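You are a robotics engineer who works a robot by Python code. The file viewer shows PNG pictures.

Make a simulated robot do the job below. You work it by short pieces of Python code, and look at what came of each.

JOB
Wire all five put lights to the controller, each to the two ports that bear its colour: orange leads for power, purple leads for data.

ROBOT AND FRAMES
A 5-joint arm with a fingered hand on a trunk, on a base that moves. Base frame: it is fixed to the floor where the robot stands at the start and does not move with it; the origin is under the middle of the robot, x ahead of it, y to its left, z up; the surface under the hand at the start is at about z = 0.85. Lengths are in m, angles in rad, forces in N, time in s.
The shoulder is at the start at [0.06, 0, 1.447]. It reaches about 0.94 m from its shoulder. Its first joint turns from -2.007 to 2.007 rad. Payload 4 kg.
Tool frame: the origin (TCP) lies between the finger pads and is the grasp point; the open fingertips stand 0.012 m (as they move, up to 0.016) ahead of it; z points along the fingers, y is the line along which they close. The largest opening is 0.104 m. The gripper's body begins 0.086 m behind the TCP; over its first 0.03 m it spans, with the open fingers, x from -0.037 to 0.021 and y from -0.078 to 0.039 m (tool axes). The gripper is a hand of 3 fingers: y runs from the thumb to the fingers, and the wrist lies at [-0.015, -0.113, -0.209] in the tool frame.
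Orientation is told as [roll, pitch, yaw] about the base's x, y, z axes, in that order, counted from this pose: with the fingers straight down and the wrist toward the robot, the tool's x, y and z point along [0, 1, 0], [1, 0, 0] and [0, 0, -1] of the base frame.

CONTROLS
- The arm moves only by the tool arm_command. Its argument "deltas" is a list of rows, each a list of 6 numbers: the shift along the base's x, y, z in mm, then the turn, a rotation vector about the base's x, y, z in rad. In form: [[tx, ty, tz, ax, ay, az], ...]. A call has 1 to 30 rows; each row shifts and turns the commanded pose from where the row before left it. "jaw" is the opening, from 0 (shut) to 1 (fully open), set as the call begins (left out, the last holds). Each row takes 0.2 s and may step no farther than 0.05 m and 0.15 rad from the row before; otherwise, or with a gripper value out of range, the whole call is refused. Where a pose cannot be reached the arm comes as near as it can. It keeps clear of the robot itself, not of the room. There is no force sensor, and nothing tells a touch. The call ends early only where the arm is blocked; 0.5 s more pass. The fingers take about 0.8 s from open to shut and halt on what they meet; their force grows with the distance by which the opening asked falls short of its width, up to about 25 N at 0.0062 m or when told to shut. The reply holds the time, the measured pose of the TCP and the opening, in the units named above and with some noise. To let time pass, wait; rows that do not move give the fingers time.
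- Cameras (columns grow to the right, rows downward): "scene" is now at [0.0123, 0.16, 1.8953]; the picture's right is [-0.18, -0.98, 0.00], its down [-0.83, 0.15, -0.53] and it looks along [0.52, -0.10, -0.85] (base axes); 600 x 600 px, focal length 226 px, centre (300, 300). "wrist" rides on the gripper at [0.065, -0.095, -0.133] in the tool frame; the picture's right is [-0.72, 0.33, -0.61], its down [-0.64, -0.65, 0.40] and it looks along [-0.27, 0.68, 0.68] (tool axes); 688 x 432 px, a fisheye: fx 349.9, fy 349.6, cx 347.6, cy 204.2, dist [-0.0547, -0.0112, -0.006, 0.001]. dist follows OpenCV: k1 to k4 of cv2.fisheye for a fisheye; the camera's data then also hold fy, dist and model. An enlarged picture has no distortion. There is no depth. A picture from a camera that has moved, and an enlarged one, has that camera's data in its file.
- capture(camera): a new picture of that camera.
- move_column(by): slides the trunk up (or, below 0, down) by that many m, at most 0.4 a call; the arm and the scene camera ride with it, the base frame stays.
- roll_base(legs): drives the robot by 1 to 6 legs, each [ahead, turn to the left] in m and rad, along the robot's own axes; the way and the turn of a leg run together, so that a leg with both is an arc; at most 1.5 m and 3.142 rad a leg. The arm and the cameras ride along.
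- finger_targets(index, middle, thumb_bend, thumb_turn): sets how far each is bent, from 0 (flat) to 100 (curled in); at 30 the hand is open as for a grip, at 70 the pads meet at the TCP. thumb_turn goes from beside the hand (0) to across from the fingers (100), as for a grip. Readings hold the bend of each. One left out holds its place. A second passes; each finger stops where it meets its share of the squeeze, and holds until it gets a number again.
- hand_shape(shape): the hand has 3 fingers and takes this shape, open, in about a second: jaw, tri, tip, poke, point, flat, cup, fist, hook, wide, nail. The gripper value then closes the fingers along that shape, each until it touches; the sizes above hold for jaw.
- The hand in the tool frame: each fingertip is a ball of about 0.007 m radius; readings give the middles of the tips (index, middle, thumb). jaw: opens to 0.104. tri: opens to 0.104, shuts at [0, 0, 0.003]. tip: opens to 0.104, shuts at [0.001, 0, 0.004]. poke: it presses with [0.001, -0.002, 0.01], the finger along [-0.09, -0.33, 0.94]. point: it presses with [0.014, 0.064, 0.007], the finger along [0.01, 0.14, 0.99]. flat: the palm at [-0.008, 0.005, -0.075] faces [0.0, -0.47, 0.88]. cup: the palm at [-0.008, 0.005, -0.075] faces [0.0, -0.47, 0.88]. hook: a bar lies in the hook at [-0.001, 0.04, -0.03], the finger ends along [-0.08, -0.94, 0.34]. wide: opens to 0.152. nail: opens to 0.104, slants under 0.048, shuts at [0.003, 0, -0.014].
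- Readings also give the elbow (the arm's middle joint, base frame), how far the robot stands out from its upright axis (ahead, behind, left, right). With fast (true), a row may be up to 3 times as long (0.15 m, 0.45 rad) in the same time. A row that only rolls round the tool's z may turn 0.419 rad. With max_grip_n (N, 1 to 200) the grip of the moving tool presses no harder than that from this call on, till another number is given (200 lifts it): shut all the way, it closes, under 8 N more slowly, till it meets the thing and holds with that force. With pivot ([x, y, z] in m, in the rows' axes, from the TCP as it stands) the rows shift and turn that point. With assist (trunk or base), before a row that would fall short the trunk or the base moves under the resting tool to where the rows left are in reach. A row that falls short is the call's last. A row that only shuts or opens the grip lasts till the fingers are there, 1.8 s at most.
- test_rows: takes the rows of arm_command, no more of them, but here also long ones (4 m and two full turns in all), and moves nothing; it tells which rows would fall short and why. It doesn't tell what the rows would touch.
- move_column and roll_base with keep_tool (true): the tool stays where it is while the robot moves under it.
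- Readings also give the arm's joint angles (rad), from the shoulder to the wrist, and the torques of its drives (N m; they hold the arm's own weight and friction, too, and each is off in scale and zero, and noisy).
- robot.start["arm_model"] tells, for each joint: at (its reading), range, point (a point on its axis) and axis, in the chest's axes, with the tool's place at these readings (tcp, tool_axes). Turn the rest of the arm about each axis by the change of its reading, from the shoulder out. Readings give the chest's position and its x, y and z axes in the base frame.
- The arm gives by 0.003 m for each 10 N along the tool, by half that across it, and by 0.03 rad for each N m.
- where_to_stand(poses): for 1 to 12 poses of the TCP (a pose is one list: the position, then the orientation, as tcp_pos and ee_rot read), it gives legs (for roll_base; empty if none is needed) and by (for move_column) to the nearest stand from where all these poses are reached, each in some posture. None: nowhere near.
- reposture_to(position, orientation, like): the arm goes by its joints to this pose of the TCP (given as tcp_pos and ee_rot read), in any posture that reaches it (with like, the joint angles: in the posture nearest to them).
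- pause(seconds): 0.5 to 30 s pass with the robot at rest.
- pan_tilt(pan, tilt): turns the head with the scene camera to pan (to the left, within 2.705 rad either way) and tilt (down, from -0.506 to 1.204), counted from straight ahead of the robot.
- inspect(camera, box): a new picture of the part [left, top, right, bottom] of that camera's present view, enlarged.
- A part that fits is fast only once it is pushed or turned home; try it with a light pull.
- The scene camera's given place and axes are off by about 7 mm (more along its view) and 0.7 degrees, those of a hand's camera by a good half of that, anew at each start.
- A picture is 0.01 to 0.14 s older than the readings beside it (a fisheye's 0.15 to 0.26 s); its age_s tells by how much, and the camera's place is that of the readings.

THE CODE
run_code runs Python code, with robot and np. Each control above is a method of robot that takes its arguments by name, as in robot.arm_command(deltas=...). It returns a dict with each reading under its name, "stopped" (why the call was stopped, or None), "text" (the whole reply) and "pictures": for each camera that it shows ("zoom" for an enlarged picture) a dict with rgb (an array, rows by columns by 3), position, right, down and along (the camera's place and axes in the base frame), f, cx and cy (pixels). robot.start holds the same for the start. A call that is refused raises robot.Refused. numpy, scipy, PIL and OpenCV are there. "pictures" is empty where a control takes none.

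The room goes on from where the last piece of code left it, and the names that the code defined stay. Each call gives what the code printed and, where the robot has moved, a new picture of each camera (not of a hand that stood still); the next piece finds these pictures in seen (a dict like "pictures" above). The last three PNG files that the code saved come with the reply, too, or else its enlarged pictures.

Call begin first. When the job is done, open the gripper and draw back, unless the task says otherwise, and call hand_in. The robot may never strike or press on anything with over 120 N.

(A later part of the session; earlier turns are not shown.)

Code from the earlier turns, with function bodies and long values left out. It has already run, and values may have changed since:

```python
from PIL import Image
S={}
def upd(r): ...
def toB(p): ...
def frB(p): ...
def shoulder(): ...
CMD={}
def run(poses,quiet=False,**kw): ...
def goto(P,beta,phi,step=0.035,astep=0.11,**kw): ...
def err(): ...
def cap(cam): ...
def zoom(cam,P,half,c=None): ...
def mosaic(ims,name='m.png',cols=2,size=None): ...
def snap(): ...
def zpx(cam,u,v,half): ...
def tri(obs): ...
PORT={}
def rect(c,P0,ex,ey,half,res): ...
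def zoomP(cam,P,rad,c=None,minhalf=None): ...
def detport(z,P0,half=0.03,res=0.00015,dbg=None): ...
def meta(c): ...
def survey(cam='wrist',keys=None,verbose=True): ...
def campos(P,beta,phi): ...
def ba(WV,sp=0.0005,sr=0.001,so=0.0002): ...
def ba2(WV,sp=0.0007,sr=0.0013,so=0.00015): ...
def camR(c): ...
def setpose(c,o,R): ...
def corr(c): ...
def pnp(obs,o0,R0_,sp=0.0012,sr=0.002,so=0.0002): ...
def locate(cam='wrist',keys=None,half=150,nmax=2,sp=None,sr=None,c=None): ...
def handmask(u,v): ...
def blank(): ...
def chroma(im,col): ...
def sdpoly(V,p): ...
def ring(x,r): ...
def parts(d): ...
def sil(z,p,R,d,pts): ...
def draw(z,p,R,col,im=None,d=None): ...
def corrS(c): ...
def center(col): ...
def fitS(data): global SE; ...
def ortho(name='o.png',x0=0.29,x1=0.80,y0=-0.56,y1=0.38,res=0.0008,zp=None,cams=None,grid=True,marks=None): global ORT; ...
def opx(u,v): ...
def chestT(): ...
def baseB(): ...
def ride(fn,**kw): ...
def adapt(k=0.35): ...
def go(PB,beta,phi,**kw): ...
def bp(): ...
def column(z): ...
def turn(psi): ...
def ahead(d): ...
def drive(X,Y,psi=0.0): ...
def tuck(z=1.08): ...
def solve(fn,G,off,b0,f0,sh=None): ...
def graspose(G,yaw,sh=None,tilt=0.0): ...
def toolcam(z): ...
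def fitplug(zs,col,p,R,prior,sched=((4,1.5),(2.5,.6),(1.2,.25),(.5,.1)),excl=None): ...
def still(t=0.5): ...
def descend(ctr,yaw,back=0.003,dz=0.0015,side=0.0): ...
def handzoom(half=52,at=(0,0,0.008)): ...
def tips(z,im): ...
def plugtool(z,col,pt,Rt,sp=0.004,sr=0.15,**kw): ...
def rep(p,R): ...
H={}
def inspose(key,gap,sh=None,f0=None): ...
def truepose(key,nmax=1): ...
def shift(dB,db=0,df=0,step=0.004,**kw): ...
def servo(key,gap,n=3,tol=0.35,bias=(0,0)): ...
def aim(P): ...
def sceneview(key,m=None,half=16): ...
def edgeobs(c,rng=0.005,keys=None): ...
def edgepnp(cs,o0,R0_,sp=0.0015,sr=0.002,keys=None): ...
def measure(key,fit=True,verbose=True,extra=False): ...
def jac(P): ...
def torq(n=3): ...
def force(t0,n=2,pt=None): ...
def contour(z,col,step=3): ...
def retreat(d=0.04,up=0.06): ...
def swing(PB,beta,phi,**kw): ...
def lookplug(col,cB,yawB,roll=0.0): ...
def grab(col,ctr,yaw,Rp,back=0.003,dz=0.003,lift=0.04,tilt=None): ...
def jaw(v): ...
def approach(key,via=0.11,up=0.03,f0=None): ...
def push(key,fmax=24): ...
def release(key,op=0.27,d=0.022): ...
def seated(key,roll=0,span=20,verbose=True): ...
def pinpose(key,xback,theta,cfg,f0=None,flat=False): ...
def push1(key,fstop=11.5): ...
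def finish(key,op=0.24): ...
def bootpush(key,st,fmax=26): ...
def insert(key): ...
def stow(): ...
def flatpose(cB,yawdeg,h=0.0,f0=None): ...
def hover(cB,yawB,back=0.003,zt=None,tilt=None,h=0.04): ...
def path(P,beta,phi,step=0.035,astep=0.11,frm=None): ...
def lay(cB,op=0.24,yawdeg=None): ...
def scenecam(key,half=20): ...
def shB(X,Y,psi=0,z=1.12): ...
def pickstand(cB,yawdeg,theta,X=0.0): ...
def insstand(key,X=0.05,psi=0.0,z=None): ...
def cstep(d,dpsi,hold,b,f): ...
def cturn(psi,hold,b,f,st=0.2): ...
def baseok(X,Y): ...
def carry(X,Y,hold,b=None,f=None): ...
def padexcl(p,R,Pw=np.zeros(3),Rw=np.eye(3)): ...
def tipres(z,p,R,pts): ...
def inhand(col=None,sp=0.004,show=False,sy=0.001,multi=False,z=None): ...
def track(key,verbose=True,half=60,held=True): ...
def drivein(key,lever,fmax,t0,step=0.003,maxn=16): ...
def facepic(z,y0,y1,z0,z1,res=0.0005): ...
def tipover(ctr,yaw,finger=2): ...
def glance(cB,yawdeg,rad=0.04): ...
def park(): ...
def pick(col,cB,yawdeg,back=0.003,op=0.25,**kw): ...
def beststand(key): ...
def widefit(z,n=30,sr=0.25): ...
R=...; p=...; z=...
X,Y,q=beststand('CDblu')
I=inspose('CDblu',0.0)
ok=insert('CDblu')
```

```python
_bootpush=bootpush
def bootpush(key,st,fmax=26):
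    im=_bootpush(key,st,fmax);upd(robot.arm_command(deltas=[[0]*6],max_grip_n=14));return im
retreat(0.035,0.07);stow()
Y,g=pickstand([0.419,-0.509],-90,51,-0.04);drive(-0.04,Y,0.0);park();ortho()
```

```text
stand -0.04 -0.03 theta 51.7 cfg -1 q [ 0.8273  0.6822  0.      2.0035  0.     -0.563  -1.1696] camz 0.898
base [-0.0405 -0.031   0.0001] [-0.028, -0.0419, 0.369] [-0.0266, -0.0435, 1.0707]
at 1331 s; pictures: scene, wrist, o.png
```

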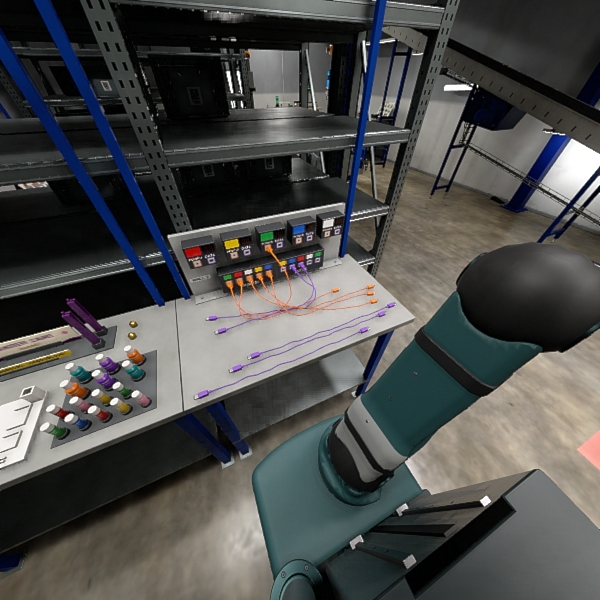

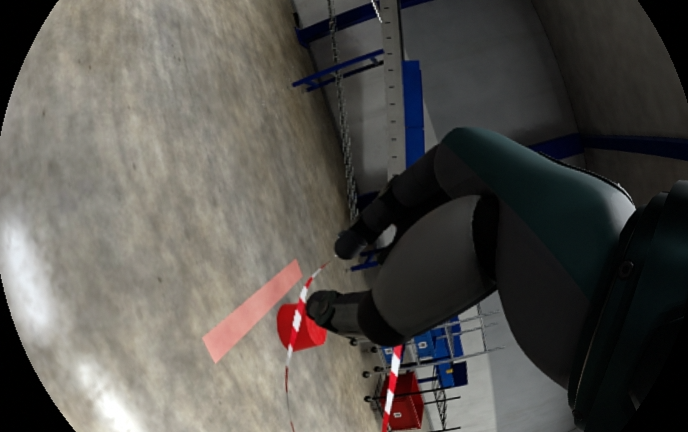

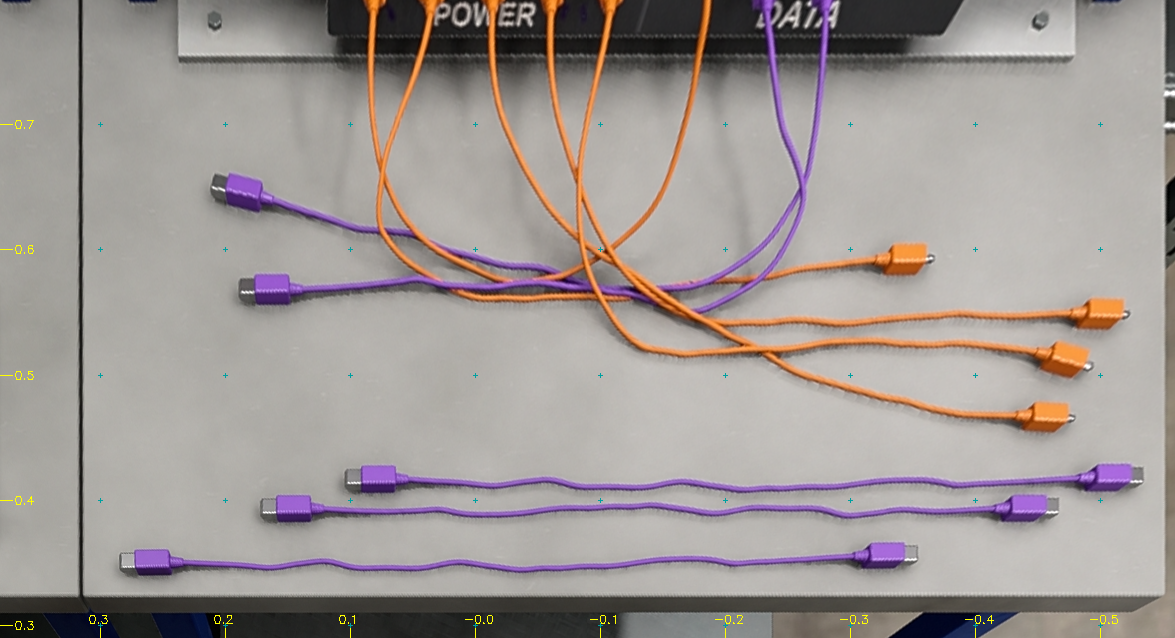

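```python
pick('D',[0.419,-0.508],-90,back=0.003,op=0.23)
X,Y,q=beststand('CDyel');assert q is not None and q[3]>0.5
go([0.47,-0.42,0.96],*bp(),step=0.02)
carry(X,Y,[0.52,-0.24,1.0],0.6,-1.15)
inhand(show=True);I=inspose('CDyel',0.0);print(I['roll'],I['e'],I['q']);aim(PORT['CDyel']);mosaic([H['look'],H['im']],size=450)
```

```text
grasp theta 51.5 cfg -1 q [ 0.8259  0.6786  0.      2.0106  0.     -0.5635 -1.1664] cam z 0.898
plug [ 0.4165 -0.5034  0.8582] yaw -89.6 tilt [-0.2  0.4] 201 0.056
down to -0.0005 F [-0.5  0.8  0.8]
expected [-8.4169 -0.2729 18.2866]
[-8.3403 -2.9101 20.0153] n 132 0.039 width 0.0094
held: theta 52.5 skew -2.7 roll -0.9 pinch in plug frame [-18.8984   0.2623   2.9388]
insert stand 0.05 -0.745 q [-0.7911  1.1593  0.      0.8004  0.      0.1343 -1.1601] cam [ 0.5884 -0.2545  0.9622]
insert stand 0.075 -0.719 q [-0.7907  1.0113  0.      1.0888  0.     -0.0058 -1.1605] cam [ 0.5883 -0.2544  0.9623]
base [ 0.0511 -0.7487 -0.0026]
[-10.8101  -2.5665  19.8853] n 115 0.052 width 0.0086
held: theta 50.5 skew -1.1 roll 1.2 pinch in plug frame [-19.6205   0.3942   1.8998]
-0.05631665164128181 0.001089267968988561 [-0.8032  1.1364  0.      0.8437  0.      0.1083 -1.0939]
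at 1454 s; pictures: scene, wrist, m.png
```

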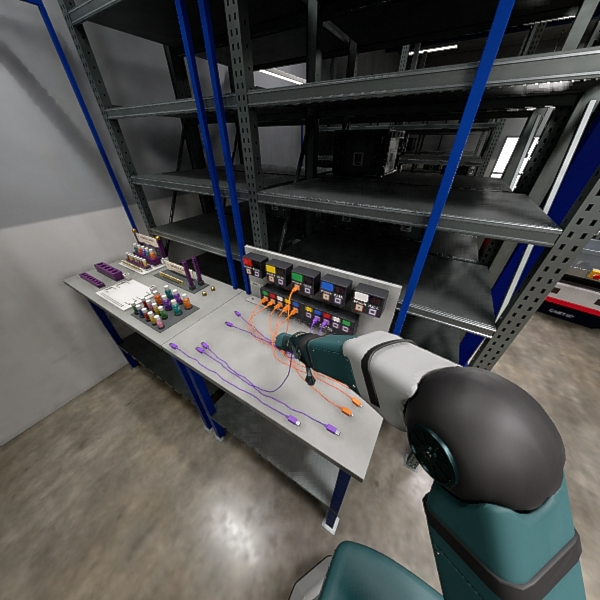

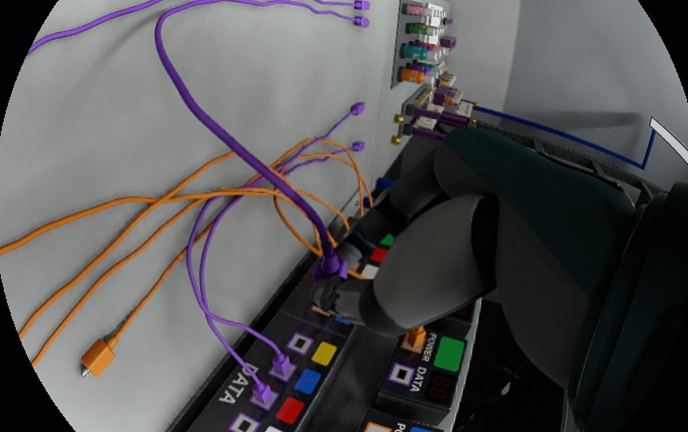

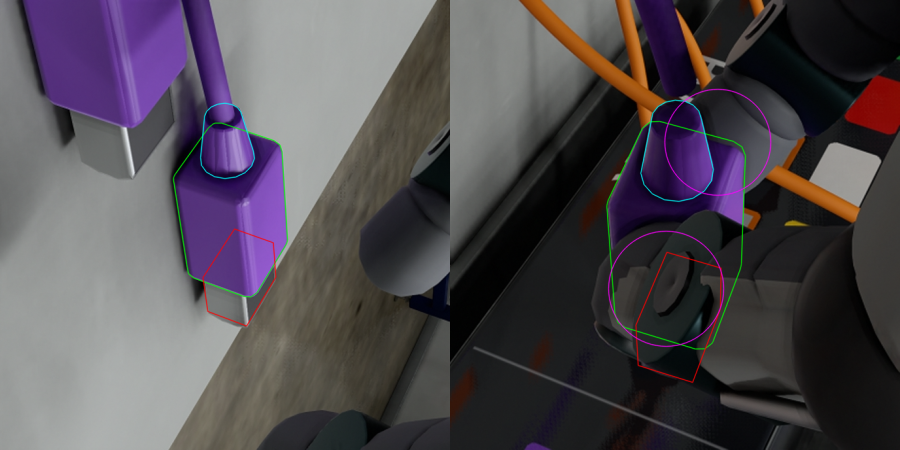

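```python
I=inspose('CDyel',0.06);go(toB(I['P'])+[0,-0.04,0.035],I['b'],I['f'],step=0.02)
approach('CDyel',via=0.055,up=0.02)
m=servo('CDyel',0.004,tol=0.7,n=2);rep(H['pt'],H['Rt'])
assert m['n']>40 and np.abs(m['tip'][1:]).max()<1.3
shift([0.0015,0,0]);ok=insert('CDyel');print(ok)
```

```text
roll -0.1 e 0.001 q [-0.8032  1.1357  0.      0.845   0.      0.1077 -1.0938] cam [ 0.578  -0.2526  0.962 ]
tip [-13.82   2.76  -0.58] front [-25.81   2.37  -0.39] rpy [0.8 0.9 1.8] edges 56 0.67 fit 107 off [-1.8  2.  -0.4]
tip [-3.42 -1.08  0.44] front [-15.42  -1.16   0.46] rpy [1.9 0.1 0.4] edges 52 0.64 fit 103 off [-1.6  1.2 -0.1]
tip [-4.35  0.04 -0.02] front [-16.35  -0.03   0.  ] rpy [1.8 0.1 0.3] edges 52 0.71 fit 102 off [-1.9  1.4 -0.1]
held: theta 50.9 skew -0.8 roll 1.3 pinch in plug frame [-19.7349   0.1134   1.9522]
1.5 [-0.5 -0.7  0.6] | 3.0 [-0.4 -0.5  0.3] | 4.5 [ 2.1 -0.2  0.2] | 6.0 [ 2.7 -0.6  0.2] | 
tip [ 2.02  0.25 -0.08] front [-9.98  0.29 -0.13] rpy [ 2.  -0.2 -0.2] edges 49 0.57 fit 103 off [-2.5  1.8 -0.3]
2.5 [0. 0.] F [ 2.9 -0.2  0.3]   x -7.0 rpy [ 1.  -0.2 -0.8] n 89
2.5 [-0.  0.] F [ 5.5 -0.6  0.3]   x -5.97 rpy [ 0.8  0.2 -1.6] n 92
2.5 [-0.5 -0. ] F [ 8.3 -0.7 -0. ]   x -3.73 rpy [ 0.5  1.5 -3.9] n 90
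2.5 [-1.1 -0.4] F [10.3 -1.7  0.2]   x -3.88 rpy [ 1.2  1.1 -2.1] n 95
2.5 [-0.6 -0.3] F [ 7.8 -1.8  0.1]   x -0.52 rpy [ 1.2  0.3 -0.6] n 91
2.5 [-0. -0.] F [10.3 -2.5  0.7]   x 0.51 rpy [ 1.   0.5 -0.8] n 88
2.5 [-0. -0.] F [14.5 -1.7 -0.1]   x 0.11 rpy [ 1.2  0.5 -0.4] n 96
pull [-3.1 -2.6 -1. ]   x -0.3 rpy [-0.2 -0.9  0.6] n 96
CDyel SEAT front [-0.48 -0.17  0.24] rpy [-0.1 -1.3  0.2] n 169 0.039 edges 66
True
at 1494 s; pictures: scene, wrist, m.png
```

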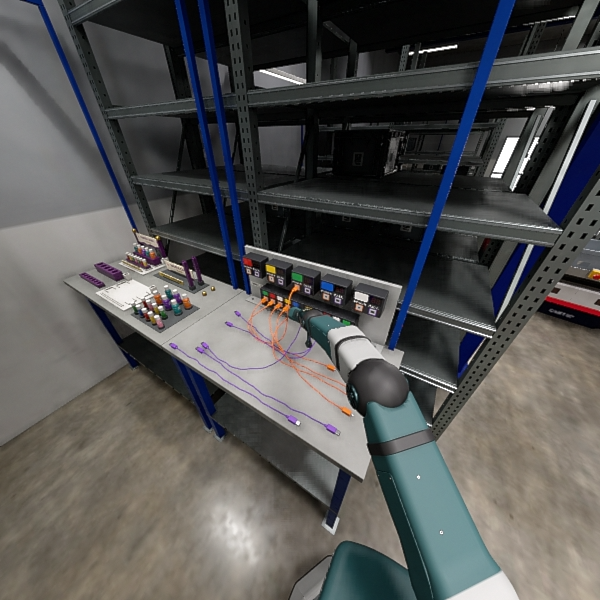

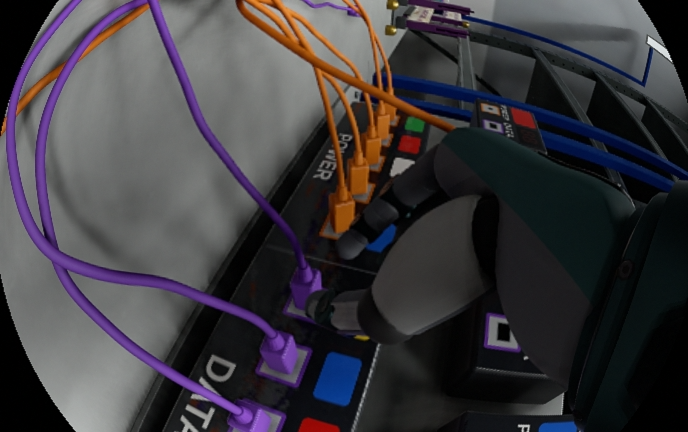

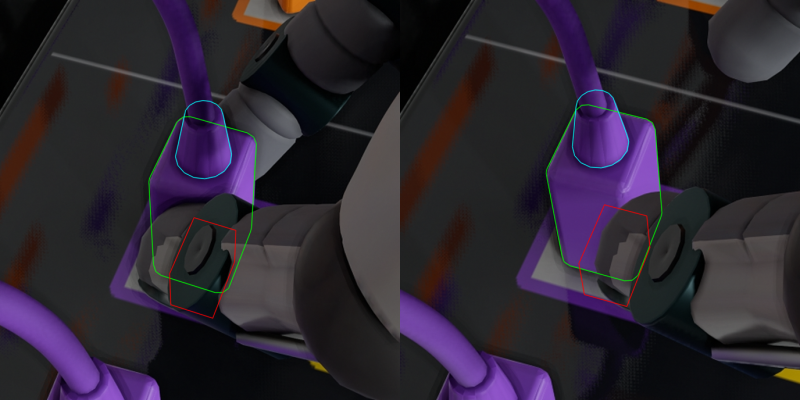

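```python
b,f=bp();goto(CMD['p']+frB([-0.02,-0.03,0.015]),b,f,step=0.01);goto(CMD['p']+frB([-0.06,-0.03,0.05]),b,f,step=0.015)
stow();drive(0.0,-0.3,0.0);park();ortho()
```

```text
base [-0.0019 -0.2982 -0.0073] [0.1074, -0.2786, 0.36] [0.1057, -0.2788, 1.07]
at 1523 s; pictures: scene, wrist, o.png
```

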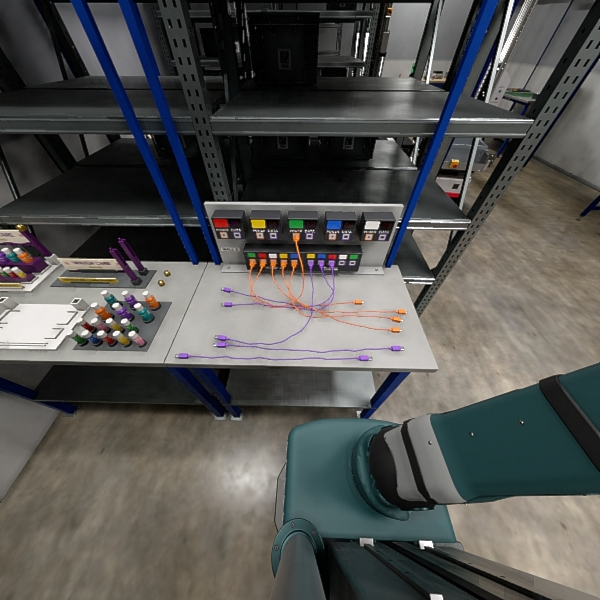

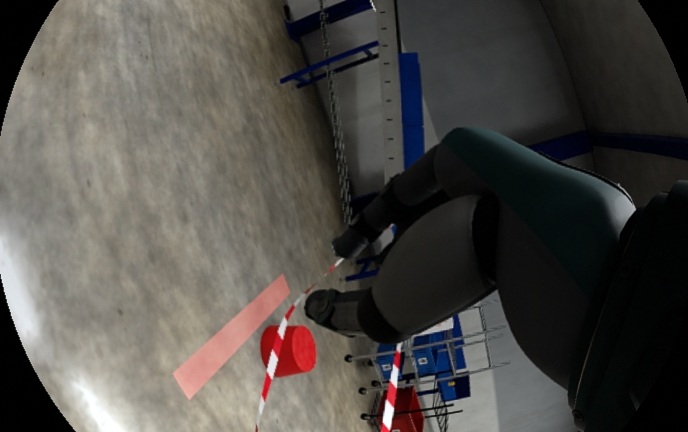

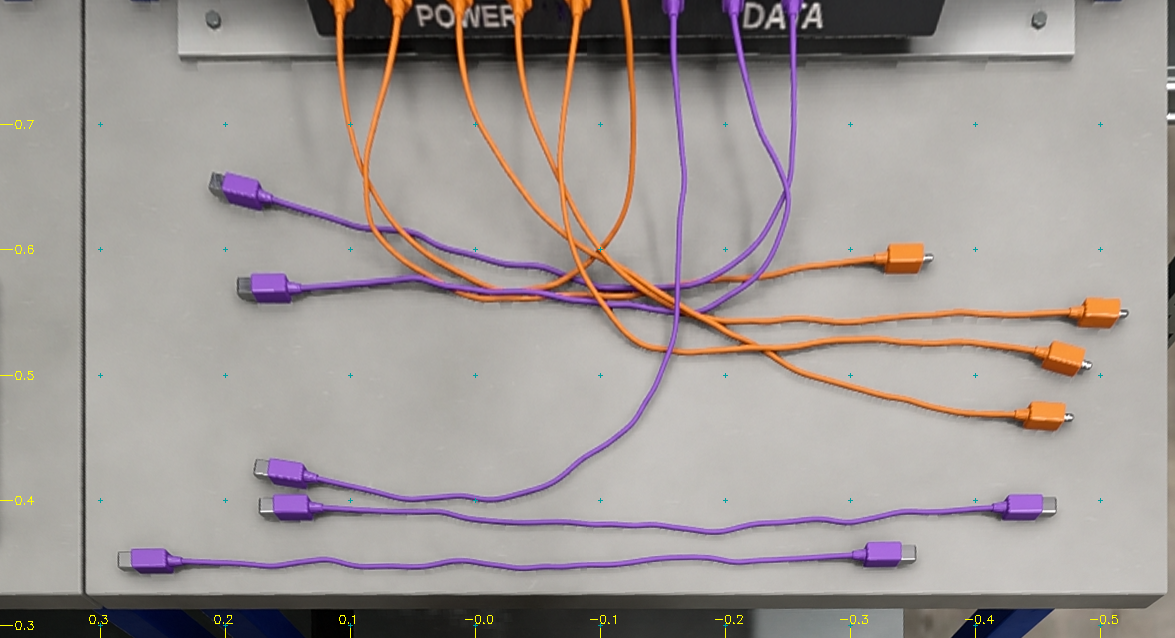

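```python
pick('D',[0.395,-0.440],-90,back=0.0,op=0.25,lift=0.008)
b,f=bp();goto(CMD['p']+frB([-0.004,-0.05,0]),b,f,step=0.01)
lay([0.39,-0.49])
stow();Y,g=pickstand([0.422,0.151],82,48,-0.02);drive(-0.02,Y,0.0);park();ortho()
```

```text
grasp theta 16.6 cfg -1 q [ 0.3785  0.1925  0.      2.6186  0.     -0.3224 -0.49  ] cam z 0.978
!! None ['out of reach, approached as far as the arm can: row 4 (row 4: joint 3 at its end (1 is at the shoulder); short by 0.01 m and 0.0 rad)']
Traceback (most recent call last):
  File "code89", line 1, in <module>
    pick('D',[0.395,-0.440],-90,back=0.0,op=0.25,lift=0.008)
    ~~~~^^^^^^^^^^^^^^^^^^^^^^^^^^^^^^^^^^^^^^^^^^^^^^^^^^^^
  File "code78", line 2, in pick
    jaw(op);g=hover(cB,np.radians(yawdeg),back)
              ~~~~~^^^^^^^^^^^^^^^^^^^^^^^^^^^^
  File "code51", line 16, in hover
    go(toB(Ph),g['b'],g['f'],step=0.02)
    ~~^^^^^^^^^^^^^^^^^^^^^^^^^^^^^^^^^
  File "code24", line 17, in go
    if r['bad']:raise RuntimeError('arm short')
                ^^^^^^^^^^^^^^^^^^^^^^^^^^^^^^^
RuntimeError: arm short
at 1529 s; pictures: scene, wrist
```

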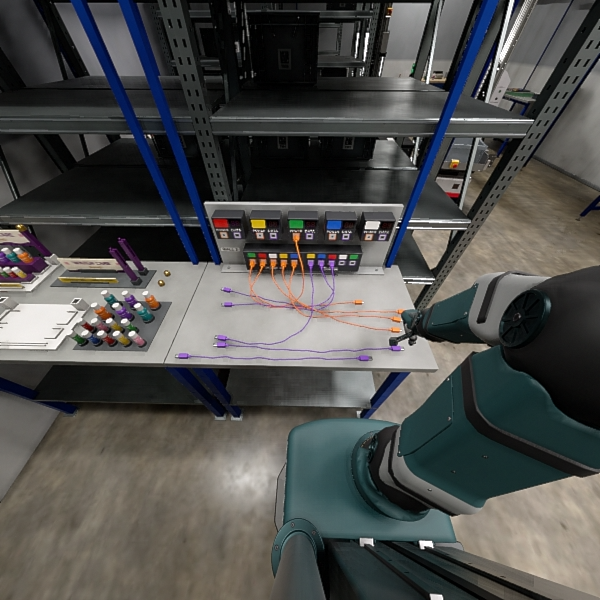

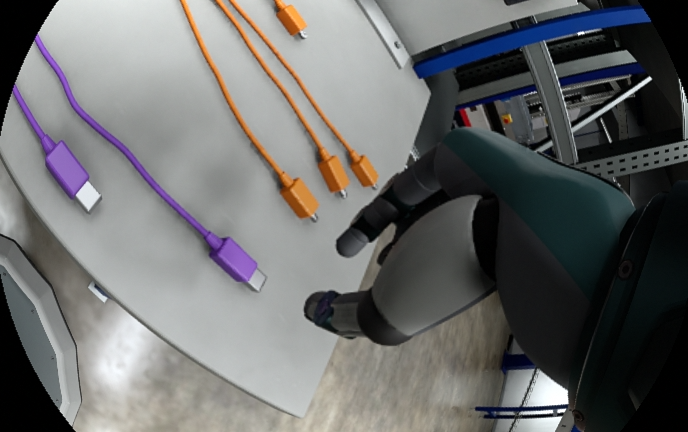

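```python
p=toB(CMD['p']);go([0.47,p[1],1.02],*bp());ahead(-0.11)
pick('D',[0.395,-0.440],-90,back=0.0,op=0.25,lift=0.008)
b,f=bp();goto(CMD['p']+frB([-0.004,-0.05,0]),b,f,step=0.01)
lay([0.39,-0.49])
stow();Y,g=pickstand([0.422,0.151],82,48,-0.04);drive(-0.04,Y,0.0);park();ortho()
```

```text
grasp theta 12.9 cfg -1 q [ 0.2993  0.3824  0.      2.2713  0.     -0.1428 -0.3872] cam z 0.984
plug [ 0.3926 -0.4375  0.8577] yaw -89.3 tilt [-0.6  1.2] 213 0.033
down to -0.0005 F [-0.7 -0.4  1.1]
expected [-13.0191  -0.2646   9.0854]
[-13.2908  -0.487    8.666 ] n 169 0.049 width 0.0108
held: theta 12.5 skew 0.9 roll -1.3 pinch in plug frame [-14.2908   0.9686   2.4165]
lay rpy [  0.    0.  -96.2] 0.9163079891407512 -0.36273782106226404
laid at -0.001
stand -0.04 -0.22 theta 48.8 cfg 1 q [-0.668   0.6046  0.      2.2901  0.     -0.735   1.1283] camz 1.005
base [-0.04   -0.2189 -0.005 ] [0.0404, -0.2174, 0.367] [0.0416, -0.2186, 1.0698]
at 1577 s; pictures: scene, wrist, o.png
```

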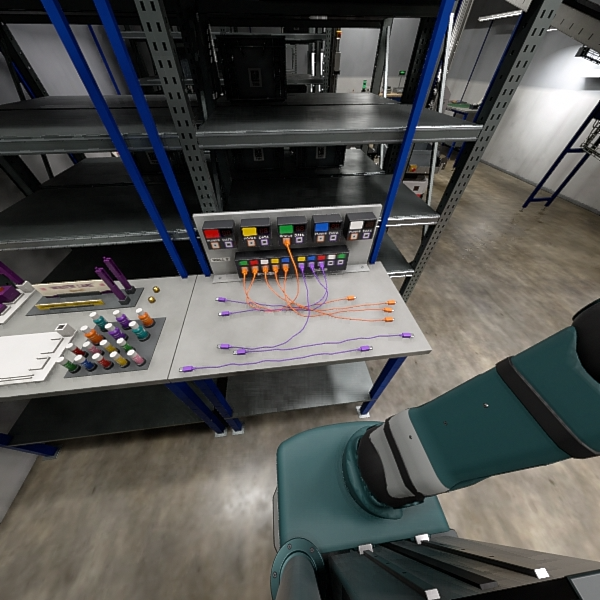

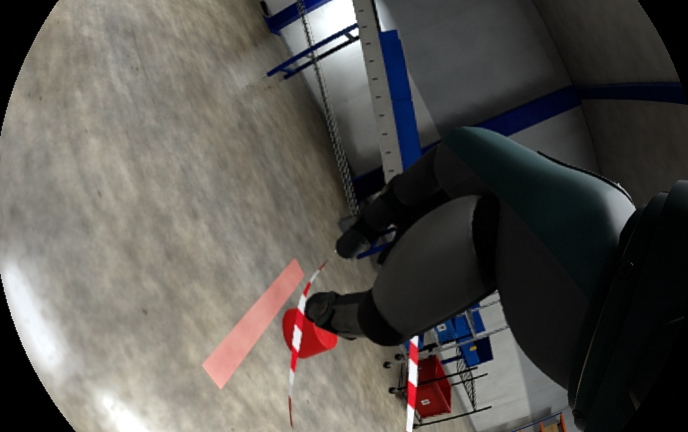

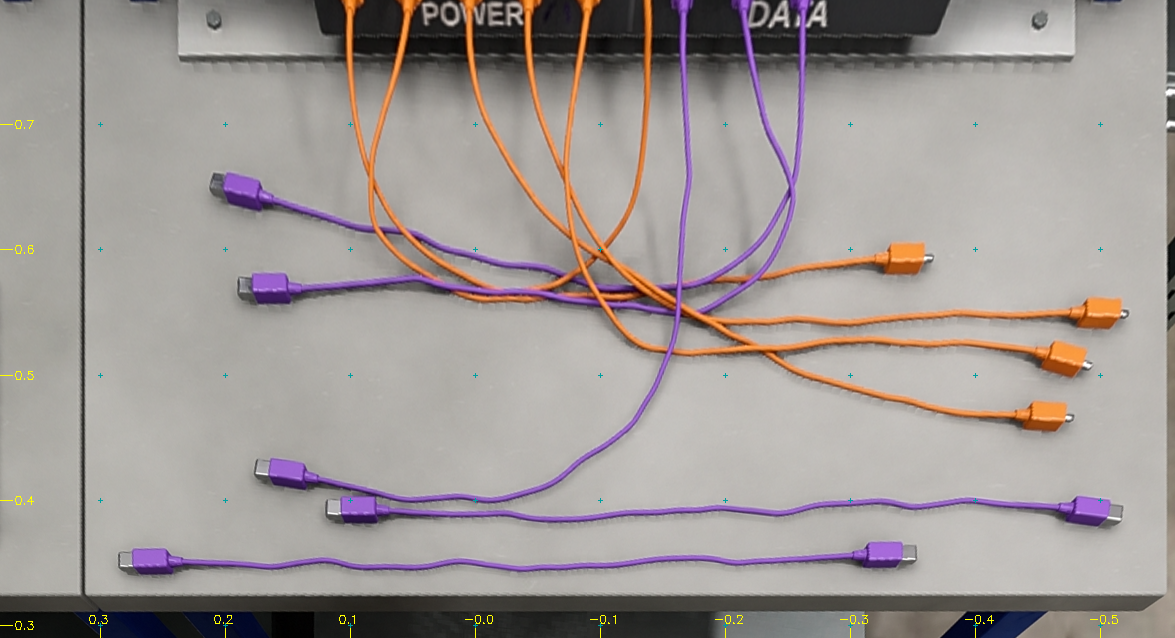

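```python
pick('D',[0.422,0.151],82,back=0.002,op=0.23)
mosaic([H['look'],H['im']],size=450)
for z in (1.07,1.17):
    for X in (0.03,0.05):insstand('LDyel',X,z=z)
```

```text
grasp theta 48.9 cfg 1 q [-0.6721  0.6041  0.      2.2897  0.     -0.7347  1.1292] cam z 1.005
plug [0.4188 0.1489 0.8584] yaw 81.1 tilt [0.9 0. ] 248 0.048
down to -0.0005 F [-1.1  0.1  0.1]
expected [ 8.217  -0.2855 17.2163]
[ 8.4343 -1.5531 18.0102] n 174 0.054 width 0.0102
held: theta 51.5 skew -1.3 roll -1.4 pinch in plug frame [-16.7792   0.1685   3.0191]
insert stand 0.03 0.559 q [0.7703 0.9948 0.     0.8133 0.     0.3045 1.1531] cam [0.671  0.0803 1.1942]
insert stand 0.05 0.539 q [0.77   0.8709 0.     1.0413 0.     0.2005 1.1534] cam [0.671  0.0802 1.1942]
insert stand 0.03 0.559 q [0.7703 1.1053 0.     0.8914 0.     0.1159 1.1531] cam [0.671  0.0803 1.1942]
insert stand 0.05 0.539 q [0.77   0.9964 0.     1.1028 0.     0.0136 1.1534] cam [0.671  0.0802 1.1942]
at 1600 s; pictures: scene, wrist, m.png
```

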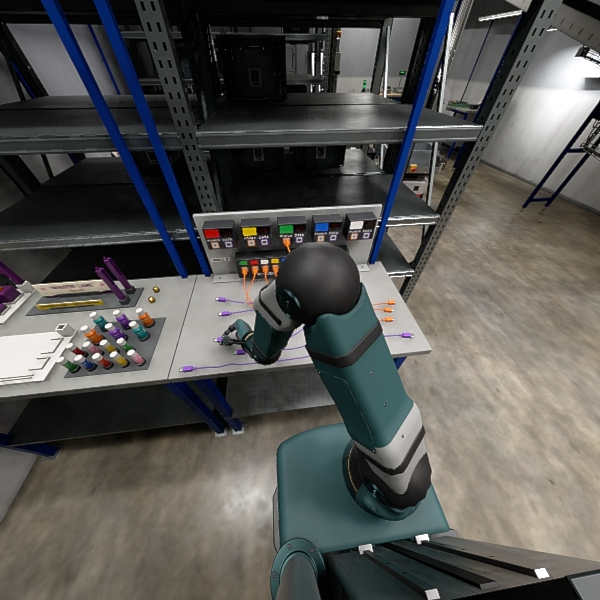

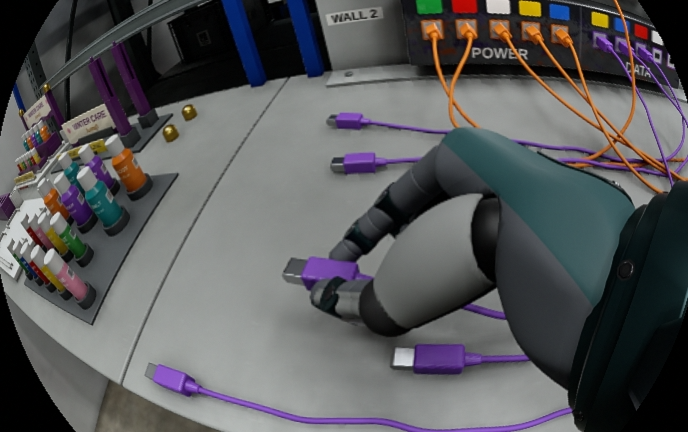

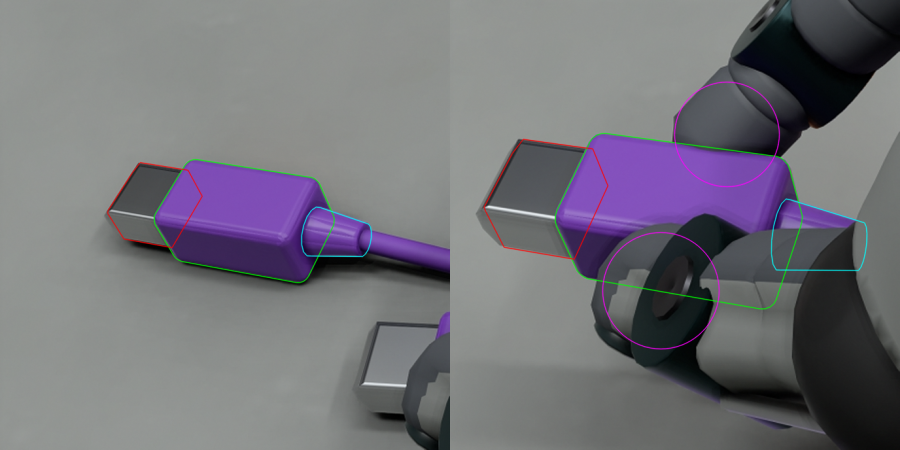

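```python
def ccolumn(z,hold):
    b,f=bp();d=z-S['chest position'][2];n=int(np.ceil(abs(d)/0.06))
    for k in range(n):
        go(np.array(hold)-[0,0,d/n/2],b,f);ride(robot.move_column,by=float(d/n))
    go(hold,b,f)
hold=[0.53,-0.02,1.11];go([0.47,0.10,0.98],*bp(),step=0.02);go(hold,0.6,1.1,step=0.02);ccolumn(1.18,hold)
Y,q=insstand('LDyel',0.045);carry(0.045,Y,hold,0.6,1.1)
inhand(show=True);I=inspose('LDyel',0.0);print(I['roll'],I['e'],I['q']);aim(PORT['LDyel']);Image.fromarray(H['im']).save('v.png')
```

```text
insert stand 0.045 0.544 q [0.77   1.0348 0.     1.0549 0.     0.023  1.1534] cam [0.671  0.0802 1.1942]
Traceback (most recent call last):
  File "code92", line 7, in <module>
    Y,q=insstand('LDyel',0.045);carry(0.045,Y,hold,0.6,1.1)
                                ~~~~~^^^^^^^^^^^^^^^^^^^^^^
  File "code63", line 18, in carry
    c=[x for x in(np.pi/2,-np.pi/2) if valid(x,B[1]+s/2)];c.sort(key=lambda x:-int(valid(x,Y)));h=c[0];cturn(h,hold,b,f);continue
                                                                                                  ~^^^
IndexError: list index out of range
at 1638 s; pictures: scene, wrist
```

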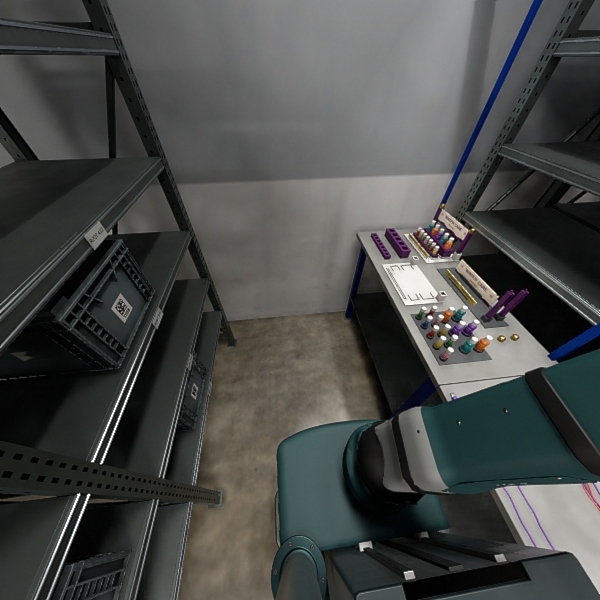

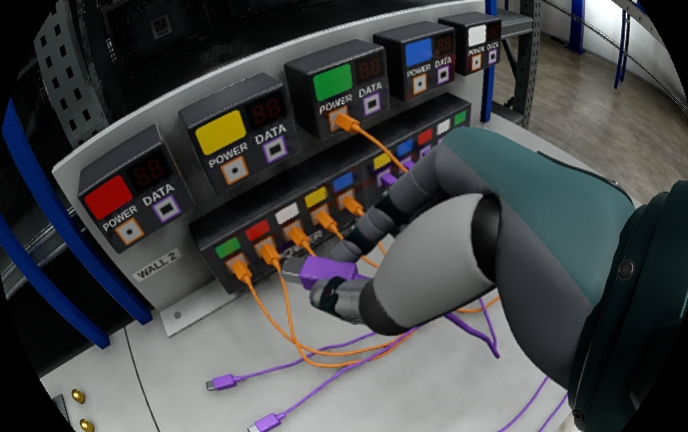

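```python
def carry(X,Y,hold,b=None,f=None):
    b0,f0=bp();b=b0 if b is None else b;f=f0 if f is None else f
    assert baseok(X,Y)
    B=baseB()
    if abs(B[2])<0.5:go(hold,b,f,step=0.02)
    if abs(Y-B[1])>0.012:
        if B[0]>-0.01 and abs(B[2])<0.5:
            n=int(np.ceil((B[0]+0.03)/0.1));d=(-0.03-B[0])/np.cos(B[2])/n
            for _ in range(n):cstep(d,0,hold,b,f)
        def valid(h,y):return bool(-1.84<np.arctan2(hold[1]-y-0.06*np.sin(h),hold[0]-baseB()[0])-h<1.64)
        h=None
        for _ in range(30):
            B=baseB();rem=Y-B[1]
            if abs(rem)<0.008:break
            s=rem/np.ceil(abs(rem)/0.13)
            if h is None or not valid(h,B[1]+s/2):
                c=[x for x in(np.pi/2,-np.pi/2) if valid(x,B[1]+s/2)];c.sort(key=lambda x:-int(valid(x,Y)));h=c[0];cturn(h,hold,b,f,0.22);continue
            assert B[0]<0.012
            cstep(s/np.sin(B[2]),0,hold,b,f)
        cturn(0.0,hold,b,f,0.22)
    B=baseB()
    if abs(X-B[0])>0.004:
        n=int(np.ceil(abs(X-B[0])/0.1))
        for _ in range(n):cstep((X-B[0])/n,0,hold,b,f)
    go(hold,b,f);print('base',baseB())
print(baseB());carry(0.045,Y,hold,0.6,1.1)
inhand(show=True);I=inspose('LDyel',0.0);print(I['roll'],I['e'],I['q']);aim(PORT['LDyel']);Image.fromarray(H['im']).save('v.png')
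```

```text
[-0.0393  0.0359  1.5737]
resync [ 2.4785  4.2368 -1.35  ]
base [0.0462 0.5442 0.0001]
[12.9101 -1.4439 17.8474] n 175 0.043 width 0.0092
held: theta 43.9 skew -2.2 roll -0.2 pinch in plug frame [-18.7268   0.6549   2.2381]
4.348263659089736 0.07576990379583708 [0.7803 1.0325 0.     0.9876 0.     0.2098 1.0945]
at 1719 s; pictures: scene, wrist, v.png
```

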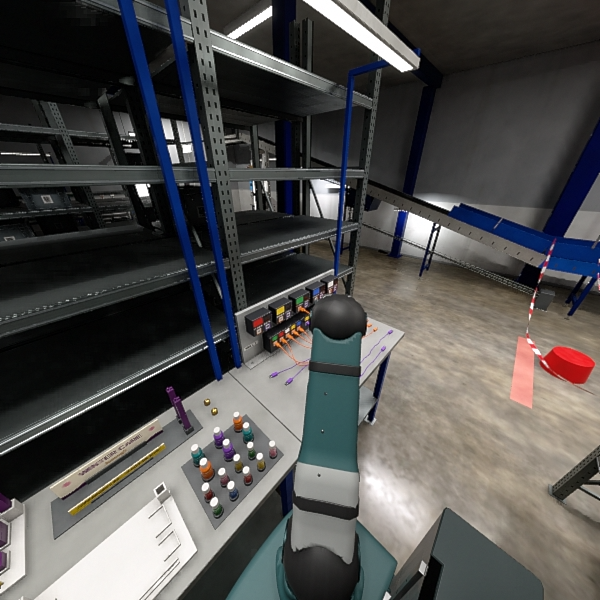

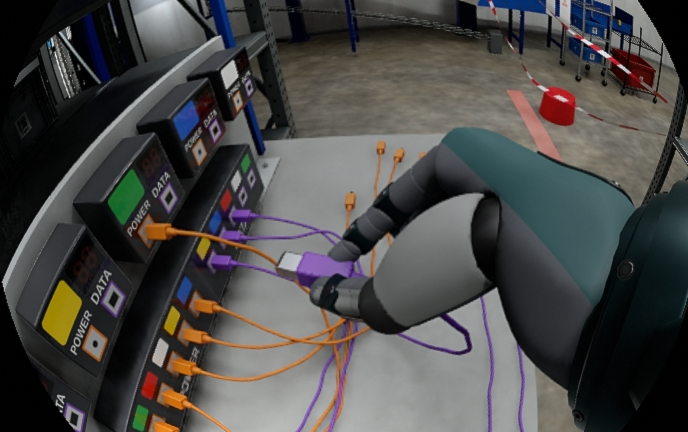

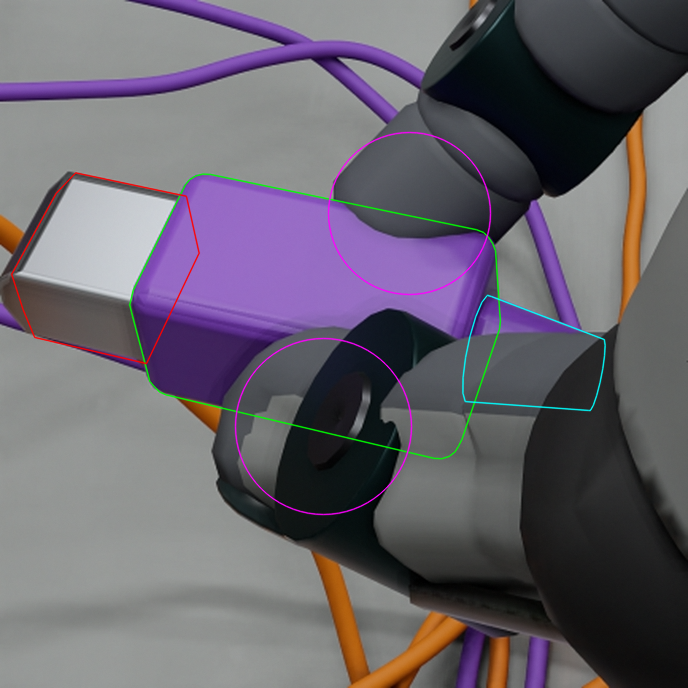

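```python
print(baseB())
print(H['col'])
import inspect as _i
r=inspose('LDyel',0)
print(r)
```

```text
[0.0464 0.5441 0.0001]
D
{'P': array([0.6796, 0.2487, 1.0537]), 'R': array([[ 0.6822,  0.3576,  0.6377],
       [ 0.2025, -0.9305,  0.3051],
       [ 0.7025, -0.079 , -0.7073]]), 'b': np.float64(0.6591014050184488), 'f': np.float64(1.0943878439973316), 'e': np.float64(0.07567990041652757), 'q': array([0.7804, 1.0318, 0.    , 0.9891, 0.    , 0.209 , 1.0944]), 'roll': np.float64(4.3430828706527755), 'cam': array([0.6757, 0.0718, 1.2038])}
at 1719 s; pictures: none, as the robot has not moved
```

```python
B=baseB()
for psi in [0,0.15,0.3,0.45]:
    I=inspose('LDyel',0.0,shB(B[0],B[1],psi,shoulder()[2]));print(psi,round(I['roll'],1),I['q'])
print(insstand('LDyel',0.05))
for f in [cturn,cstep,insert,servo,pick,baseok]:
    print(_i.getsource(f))
```

```text
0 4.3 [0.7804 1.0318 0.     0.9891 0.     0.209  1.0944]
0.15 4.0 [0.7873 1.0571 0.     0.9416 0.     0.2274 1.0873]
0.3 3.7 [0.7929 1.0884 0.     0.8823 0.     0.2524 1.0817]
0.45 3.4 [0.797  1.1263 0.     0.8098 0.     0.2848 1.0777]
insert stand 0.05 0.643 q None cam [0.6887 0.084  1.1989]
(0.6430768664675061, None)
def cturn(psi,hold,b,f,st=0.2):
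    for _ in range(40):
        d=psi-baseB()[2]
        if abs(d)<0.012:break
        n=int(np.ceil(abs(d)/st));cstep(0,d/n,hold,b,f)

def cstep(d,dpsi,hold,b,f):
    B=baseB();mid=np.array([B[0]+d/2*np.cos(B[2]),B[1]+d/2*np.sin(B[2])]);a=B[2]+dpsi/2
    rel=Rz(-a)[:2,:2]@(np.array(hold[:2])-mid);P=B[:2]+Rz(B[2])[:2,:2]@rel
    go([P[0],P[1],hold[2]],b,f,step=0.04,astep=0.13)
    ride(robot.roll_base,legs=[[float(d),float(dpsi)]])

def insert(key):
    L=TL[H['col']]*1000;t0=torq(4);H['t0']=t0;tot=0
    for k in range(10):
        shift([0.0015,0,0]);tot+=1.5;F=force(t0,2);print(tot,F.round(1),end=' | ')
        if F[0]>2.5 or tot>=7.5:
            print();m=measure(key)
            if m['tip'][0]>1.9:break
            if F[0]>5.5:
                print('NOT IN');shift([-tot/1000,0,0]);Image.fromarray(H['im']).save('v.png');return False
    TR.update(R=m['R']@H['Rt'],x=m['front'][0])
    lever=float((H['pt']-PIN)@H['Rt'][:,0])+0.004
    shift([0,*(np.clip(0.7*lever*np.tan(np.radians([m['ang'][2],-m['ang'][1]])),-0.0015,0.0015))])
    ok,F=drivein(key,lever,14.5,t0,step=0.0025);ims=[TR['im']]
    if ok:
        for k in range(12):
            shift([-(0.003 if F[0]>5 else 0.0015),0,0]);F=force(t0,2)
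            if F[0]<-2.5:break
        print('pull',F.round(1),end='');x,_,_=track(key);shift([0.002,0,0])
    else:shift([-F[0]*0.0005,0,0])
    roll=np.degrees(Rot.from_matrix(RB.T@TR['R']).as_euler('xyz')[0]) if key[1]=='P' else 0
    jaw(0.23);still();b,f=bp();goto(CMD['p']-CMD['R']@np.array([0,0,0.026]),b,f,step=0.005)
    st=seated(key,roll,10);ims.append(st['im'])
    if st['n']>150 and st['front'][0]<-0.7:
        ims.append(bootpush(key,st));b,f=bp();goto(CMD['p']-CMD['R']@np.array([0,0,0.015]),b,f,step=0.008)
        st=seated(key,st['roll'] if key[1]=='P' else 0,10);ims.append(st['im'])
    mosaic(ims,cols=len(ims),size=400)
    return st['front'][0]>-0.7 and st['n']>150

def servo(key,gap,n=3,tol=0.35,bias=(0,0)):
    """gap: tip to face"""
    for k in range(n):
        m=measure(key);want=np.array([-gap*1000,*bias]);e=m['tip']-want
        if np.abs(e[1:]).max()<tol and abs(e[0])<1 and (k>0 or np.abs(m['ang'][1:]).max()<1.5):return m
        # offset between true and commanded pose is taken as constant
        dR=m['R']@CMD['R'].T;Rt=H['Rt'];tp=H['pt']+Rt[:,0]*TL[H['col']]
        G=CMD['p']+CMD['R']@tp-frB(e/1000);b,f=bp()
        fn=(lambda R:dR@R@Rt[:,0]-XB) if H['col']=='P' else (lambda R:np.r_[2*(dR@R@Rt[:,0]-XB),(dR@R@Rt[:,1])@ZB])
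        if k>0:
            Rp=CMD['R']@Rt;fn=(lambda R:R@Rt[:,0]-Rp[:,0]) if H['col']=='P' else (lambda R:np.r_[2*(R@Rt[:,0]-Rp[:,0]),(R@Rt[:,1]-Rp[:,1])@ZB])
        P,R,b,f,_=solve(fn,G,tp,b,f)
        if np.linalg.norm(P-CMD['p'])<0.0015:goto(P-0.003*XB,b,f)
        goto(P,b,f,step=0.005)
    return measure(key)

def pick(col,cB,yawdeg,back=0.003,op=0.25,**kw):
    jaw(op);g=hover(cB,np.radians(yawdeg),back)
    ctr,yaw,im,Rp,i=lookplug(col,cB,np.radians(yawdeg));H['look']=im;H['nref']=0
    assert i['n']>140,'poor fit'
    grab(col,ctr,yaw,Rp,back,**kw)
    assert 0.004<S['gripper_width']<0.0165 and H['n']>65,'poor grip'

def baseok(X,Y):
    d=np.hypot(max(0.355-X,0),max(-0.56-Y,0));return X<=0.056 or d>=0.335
at 1719 s; pictures: none, as the robot has not moved
```

```python
for Y in [0.544,0.56,0.58,0.60]:
  for z in [1.18,1.24,1.30]:
    I=inspose('LDyel',-0.008,shB(0.055,Y,0,z));print(Y,z,round(I['roll'],1),I['q'])
print(shoulder())
```

```text
0.544 1.18 4.3 [0.7808 1.0318 0.     0.9939 0.     0.204  1.094 ]
0.544 1.24 4.3 [0.7808 1.1283 0.     0.9868 0.     0.1146 1.094 ]
0.544 1.3 4.3 [0.7808 1.2461 0.     0.936  0.     0.0476 1.094 ]
0.56 1.18 3.6 [0.7941 1.074  0.     0.915  0.     0.2334 1.0805]
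0.56 1.24 3.6 [0.7941 1.1697 0.     0.9066 0.     0.1461 1.0805]
0.56 1.3 3.6 [0.7941 1.2892 0.     0.8499 0.     0.0833 1.0805]
0.58 1.18 2.7 [0.8103 1.1352 0.     0.7996 0.     0.279  1.0645]
0.58 1.24 2.7 [0.8103 1.2304 0.     0.7889 0.     0.1945 1.0645]
0.58 1.3 2.7 [0.8103 1.3544 0.     0.7199 0.     0.1395 1.0645]
0.6 1.18 1.9 [0.8259 1.2126 0.     0.6522 0.     0.3408 1.0492]
0.6 1.24 1.9 [0.8259 1.3083 0.     0.637  0.     0.2602 1.0492]
0.6 1.3 1.9 [0.8259 1.4458 0.     0.5383 0.     0.2214 1.0492]
[-0.0968  0.5459  1.1784]
at 1719 s; pictures: none, as the robot has not moved
```

```python
hold=[0.50,0.0,1.11];b,f=bp();print(b,f,toB(CMD['p']))
go(hold,b,f,step=0.02)
cstep(-0.07,0,hold,b,f);cstep(-0.07,0,hold,b,f)
cturn(0.4,hold,b,f);cstep(0.108,0,hold,b,f);cturn(0,hold,b,f)
B=baseB();cstep(0.053-B[0],0,hold,b,f);go(hold,b,f);print(baseB())
inhand()
I=inspose('LDyel',0);print(I['roll'],I['q'])
```

```text
0.5971611258124703 1.0992758588737472 [ 0.5287 -0.0201  1.1104]
[0.0543 0.5864 0.0012]
2.8116855244116947 [0.8229 1.1334 0.     0.7964 0.     0.2889 1.0412]
at 1744 s; pictures: scene, wrist, 2596_zoom.png
```

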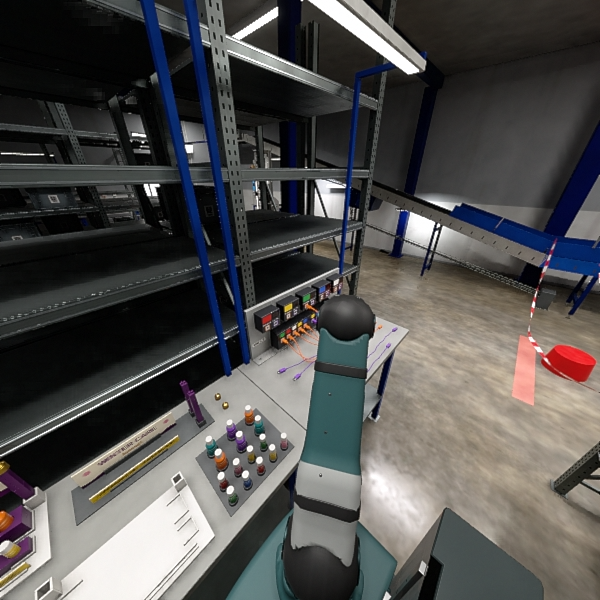

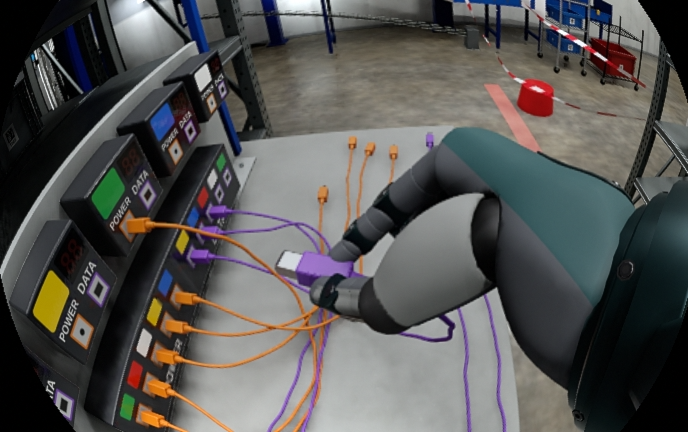

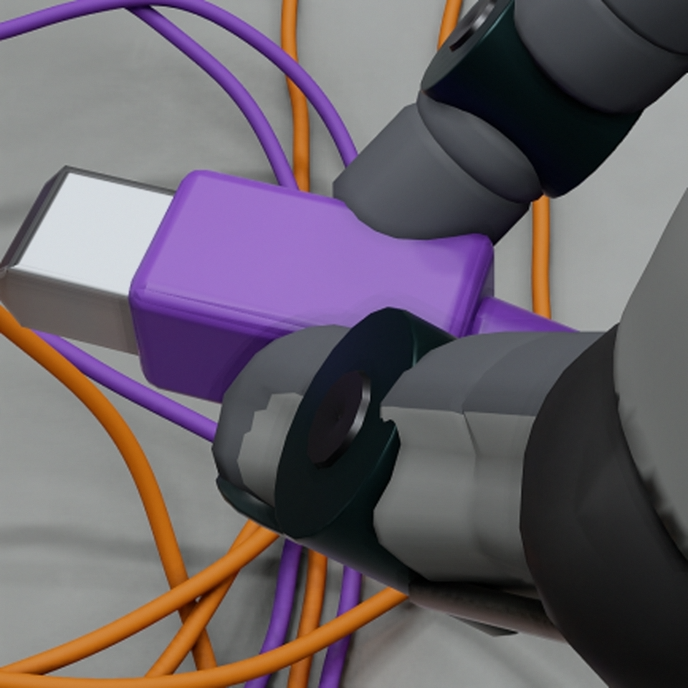

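```python
approach('LDyel',via=0.09,up=0.0)
m=servo('LDyel',0.004,tol=0.7,n=2)
Image.fromarray(H['im']).save('v.png')
```

```text
roll 2.8 e 0.049 q [0.8229 1.1334 0.     0.7964 0.     0.2889 1.0412] cam [0.6796 0.0782 1.2017]
tip [-13.87  -1.05   0.19] front [-25.87  -1.16   0.02] rpy [ 1.3 -0.8  0.5] edges 50 0.54 fit 178 off [-2.  -1.1 -0.2]
tip [-3.79  0.78 -0.07] front [-15.78   0.32  -0.15] rpy [ 0.7 -0.4  2.2] edges 39 0.48 fit 191 off [-1.6 -0.9 -0.1]
tip [-4.1  -0.26 -0.25] front [-16.09  -0.68  -0.33] rpy [ 0.7 -0.4  2. ] edges 39 0.51 fit 193 off [-1.7 -1.1 -0.3]
at 1752 s; pictures: scene, wrist, v.png
```

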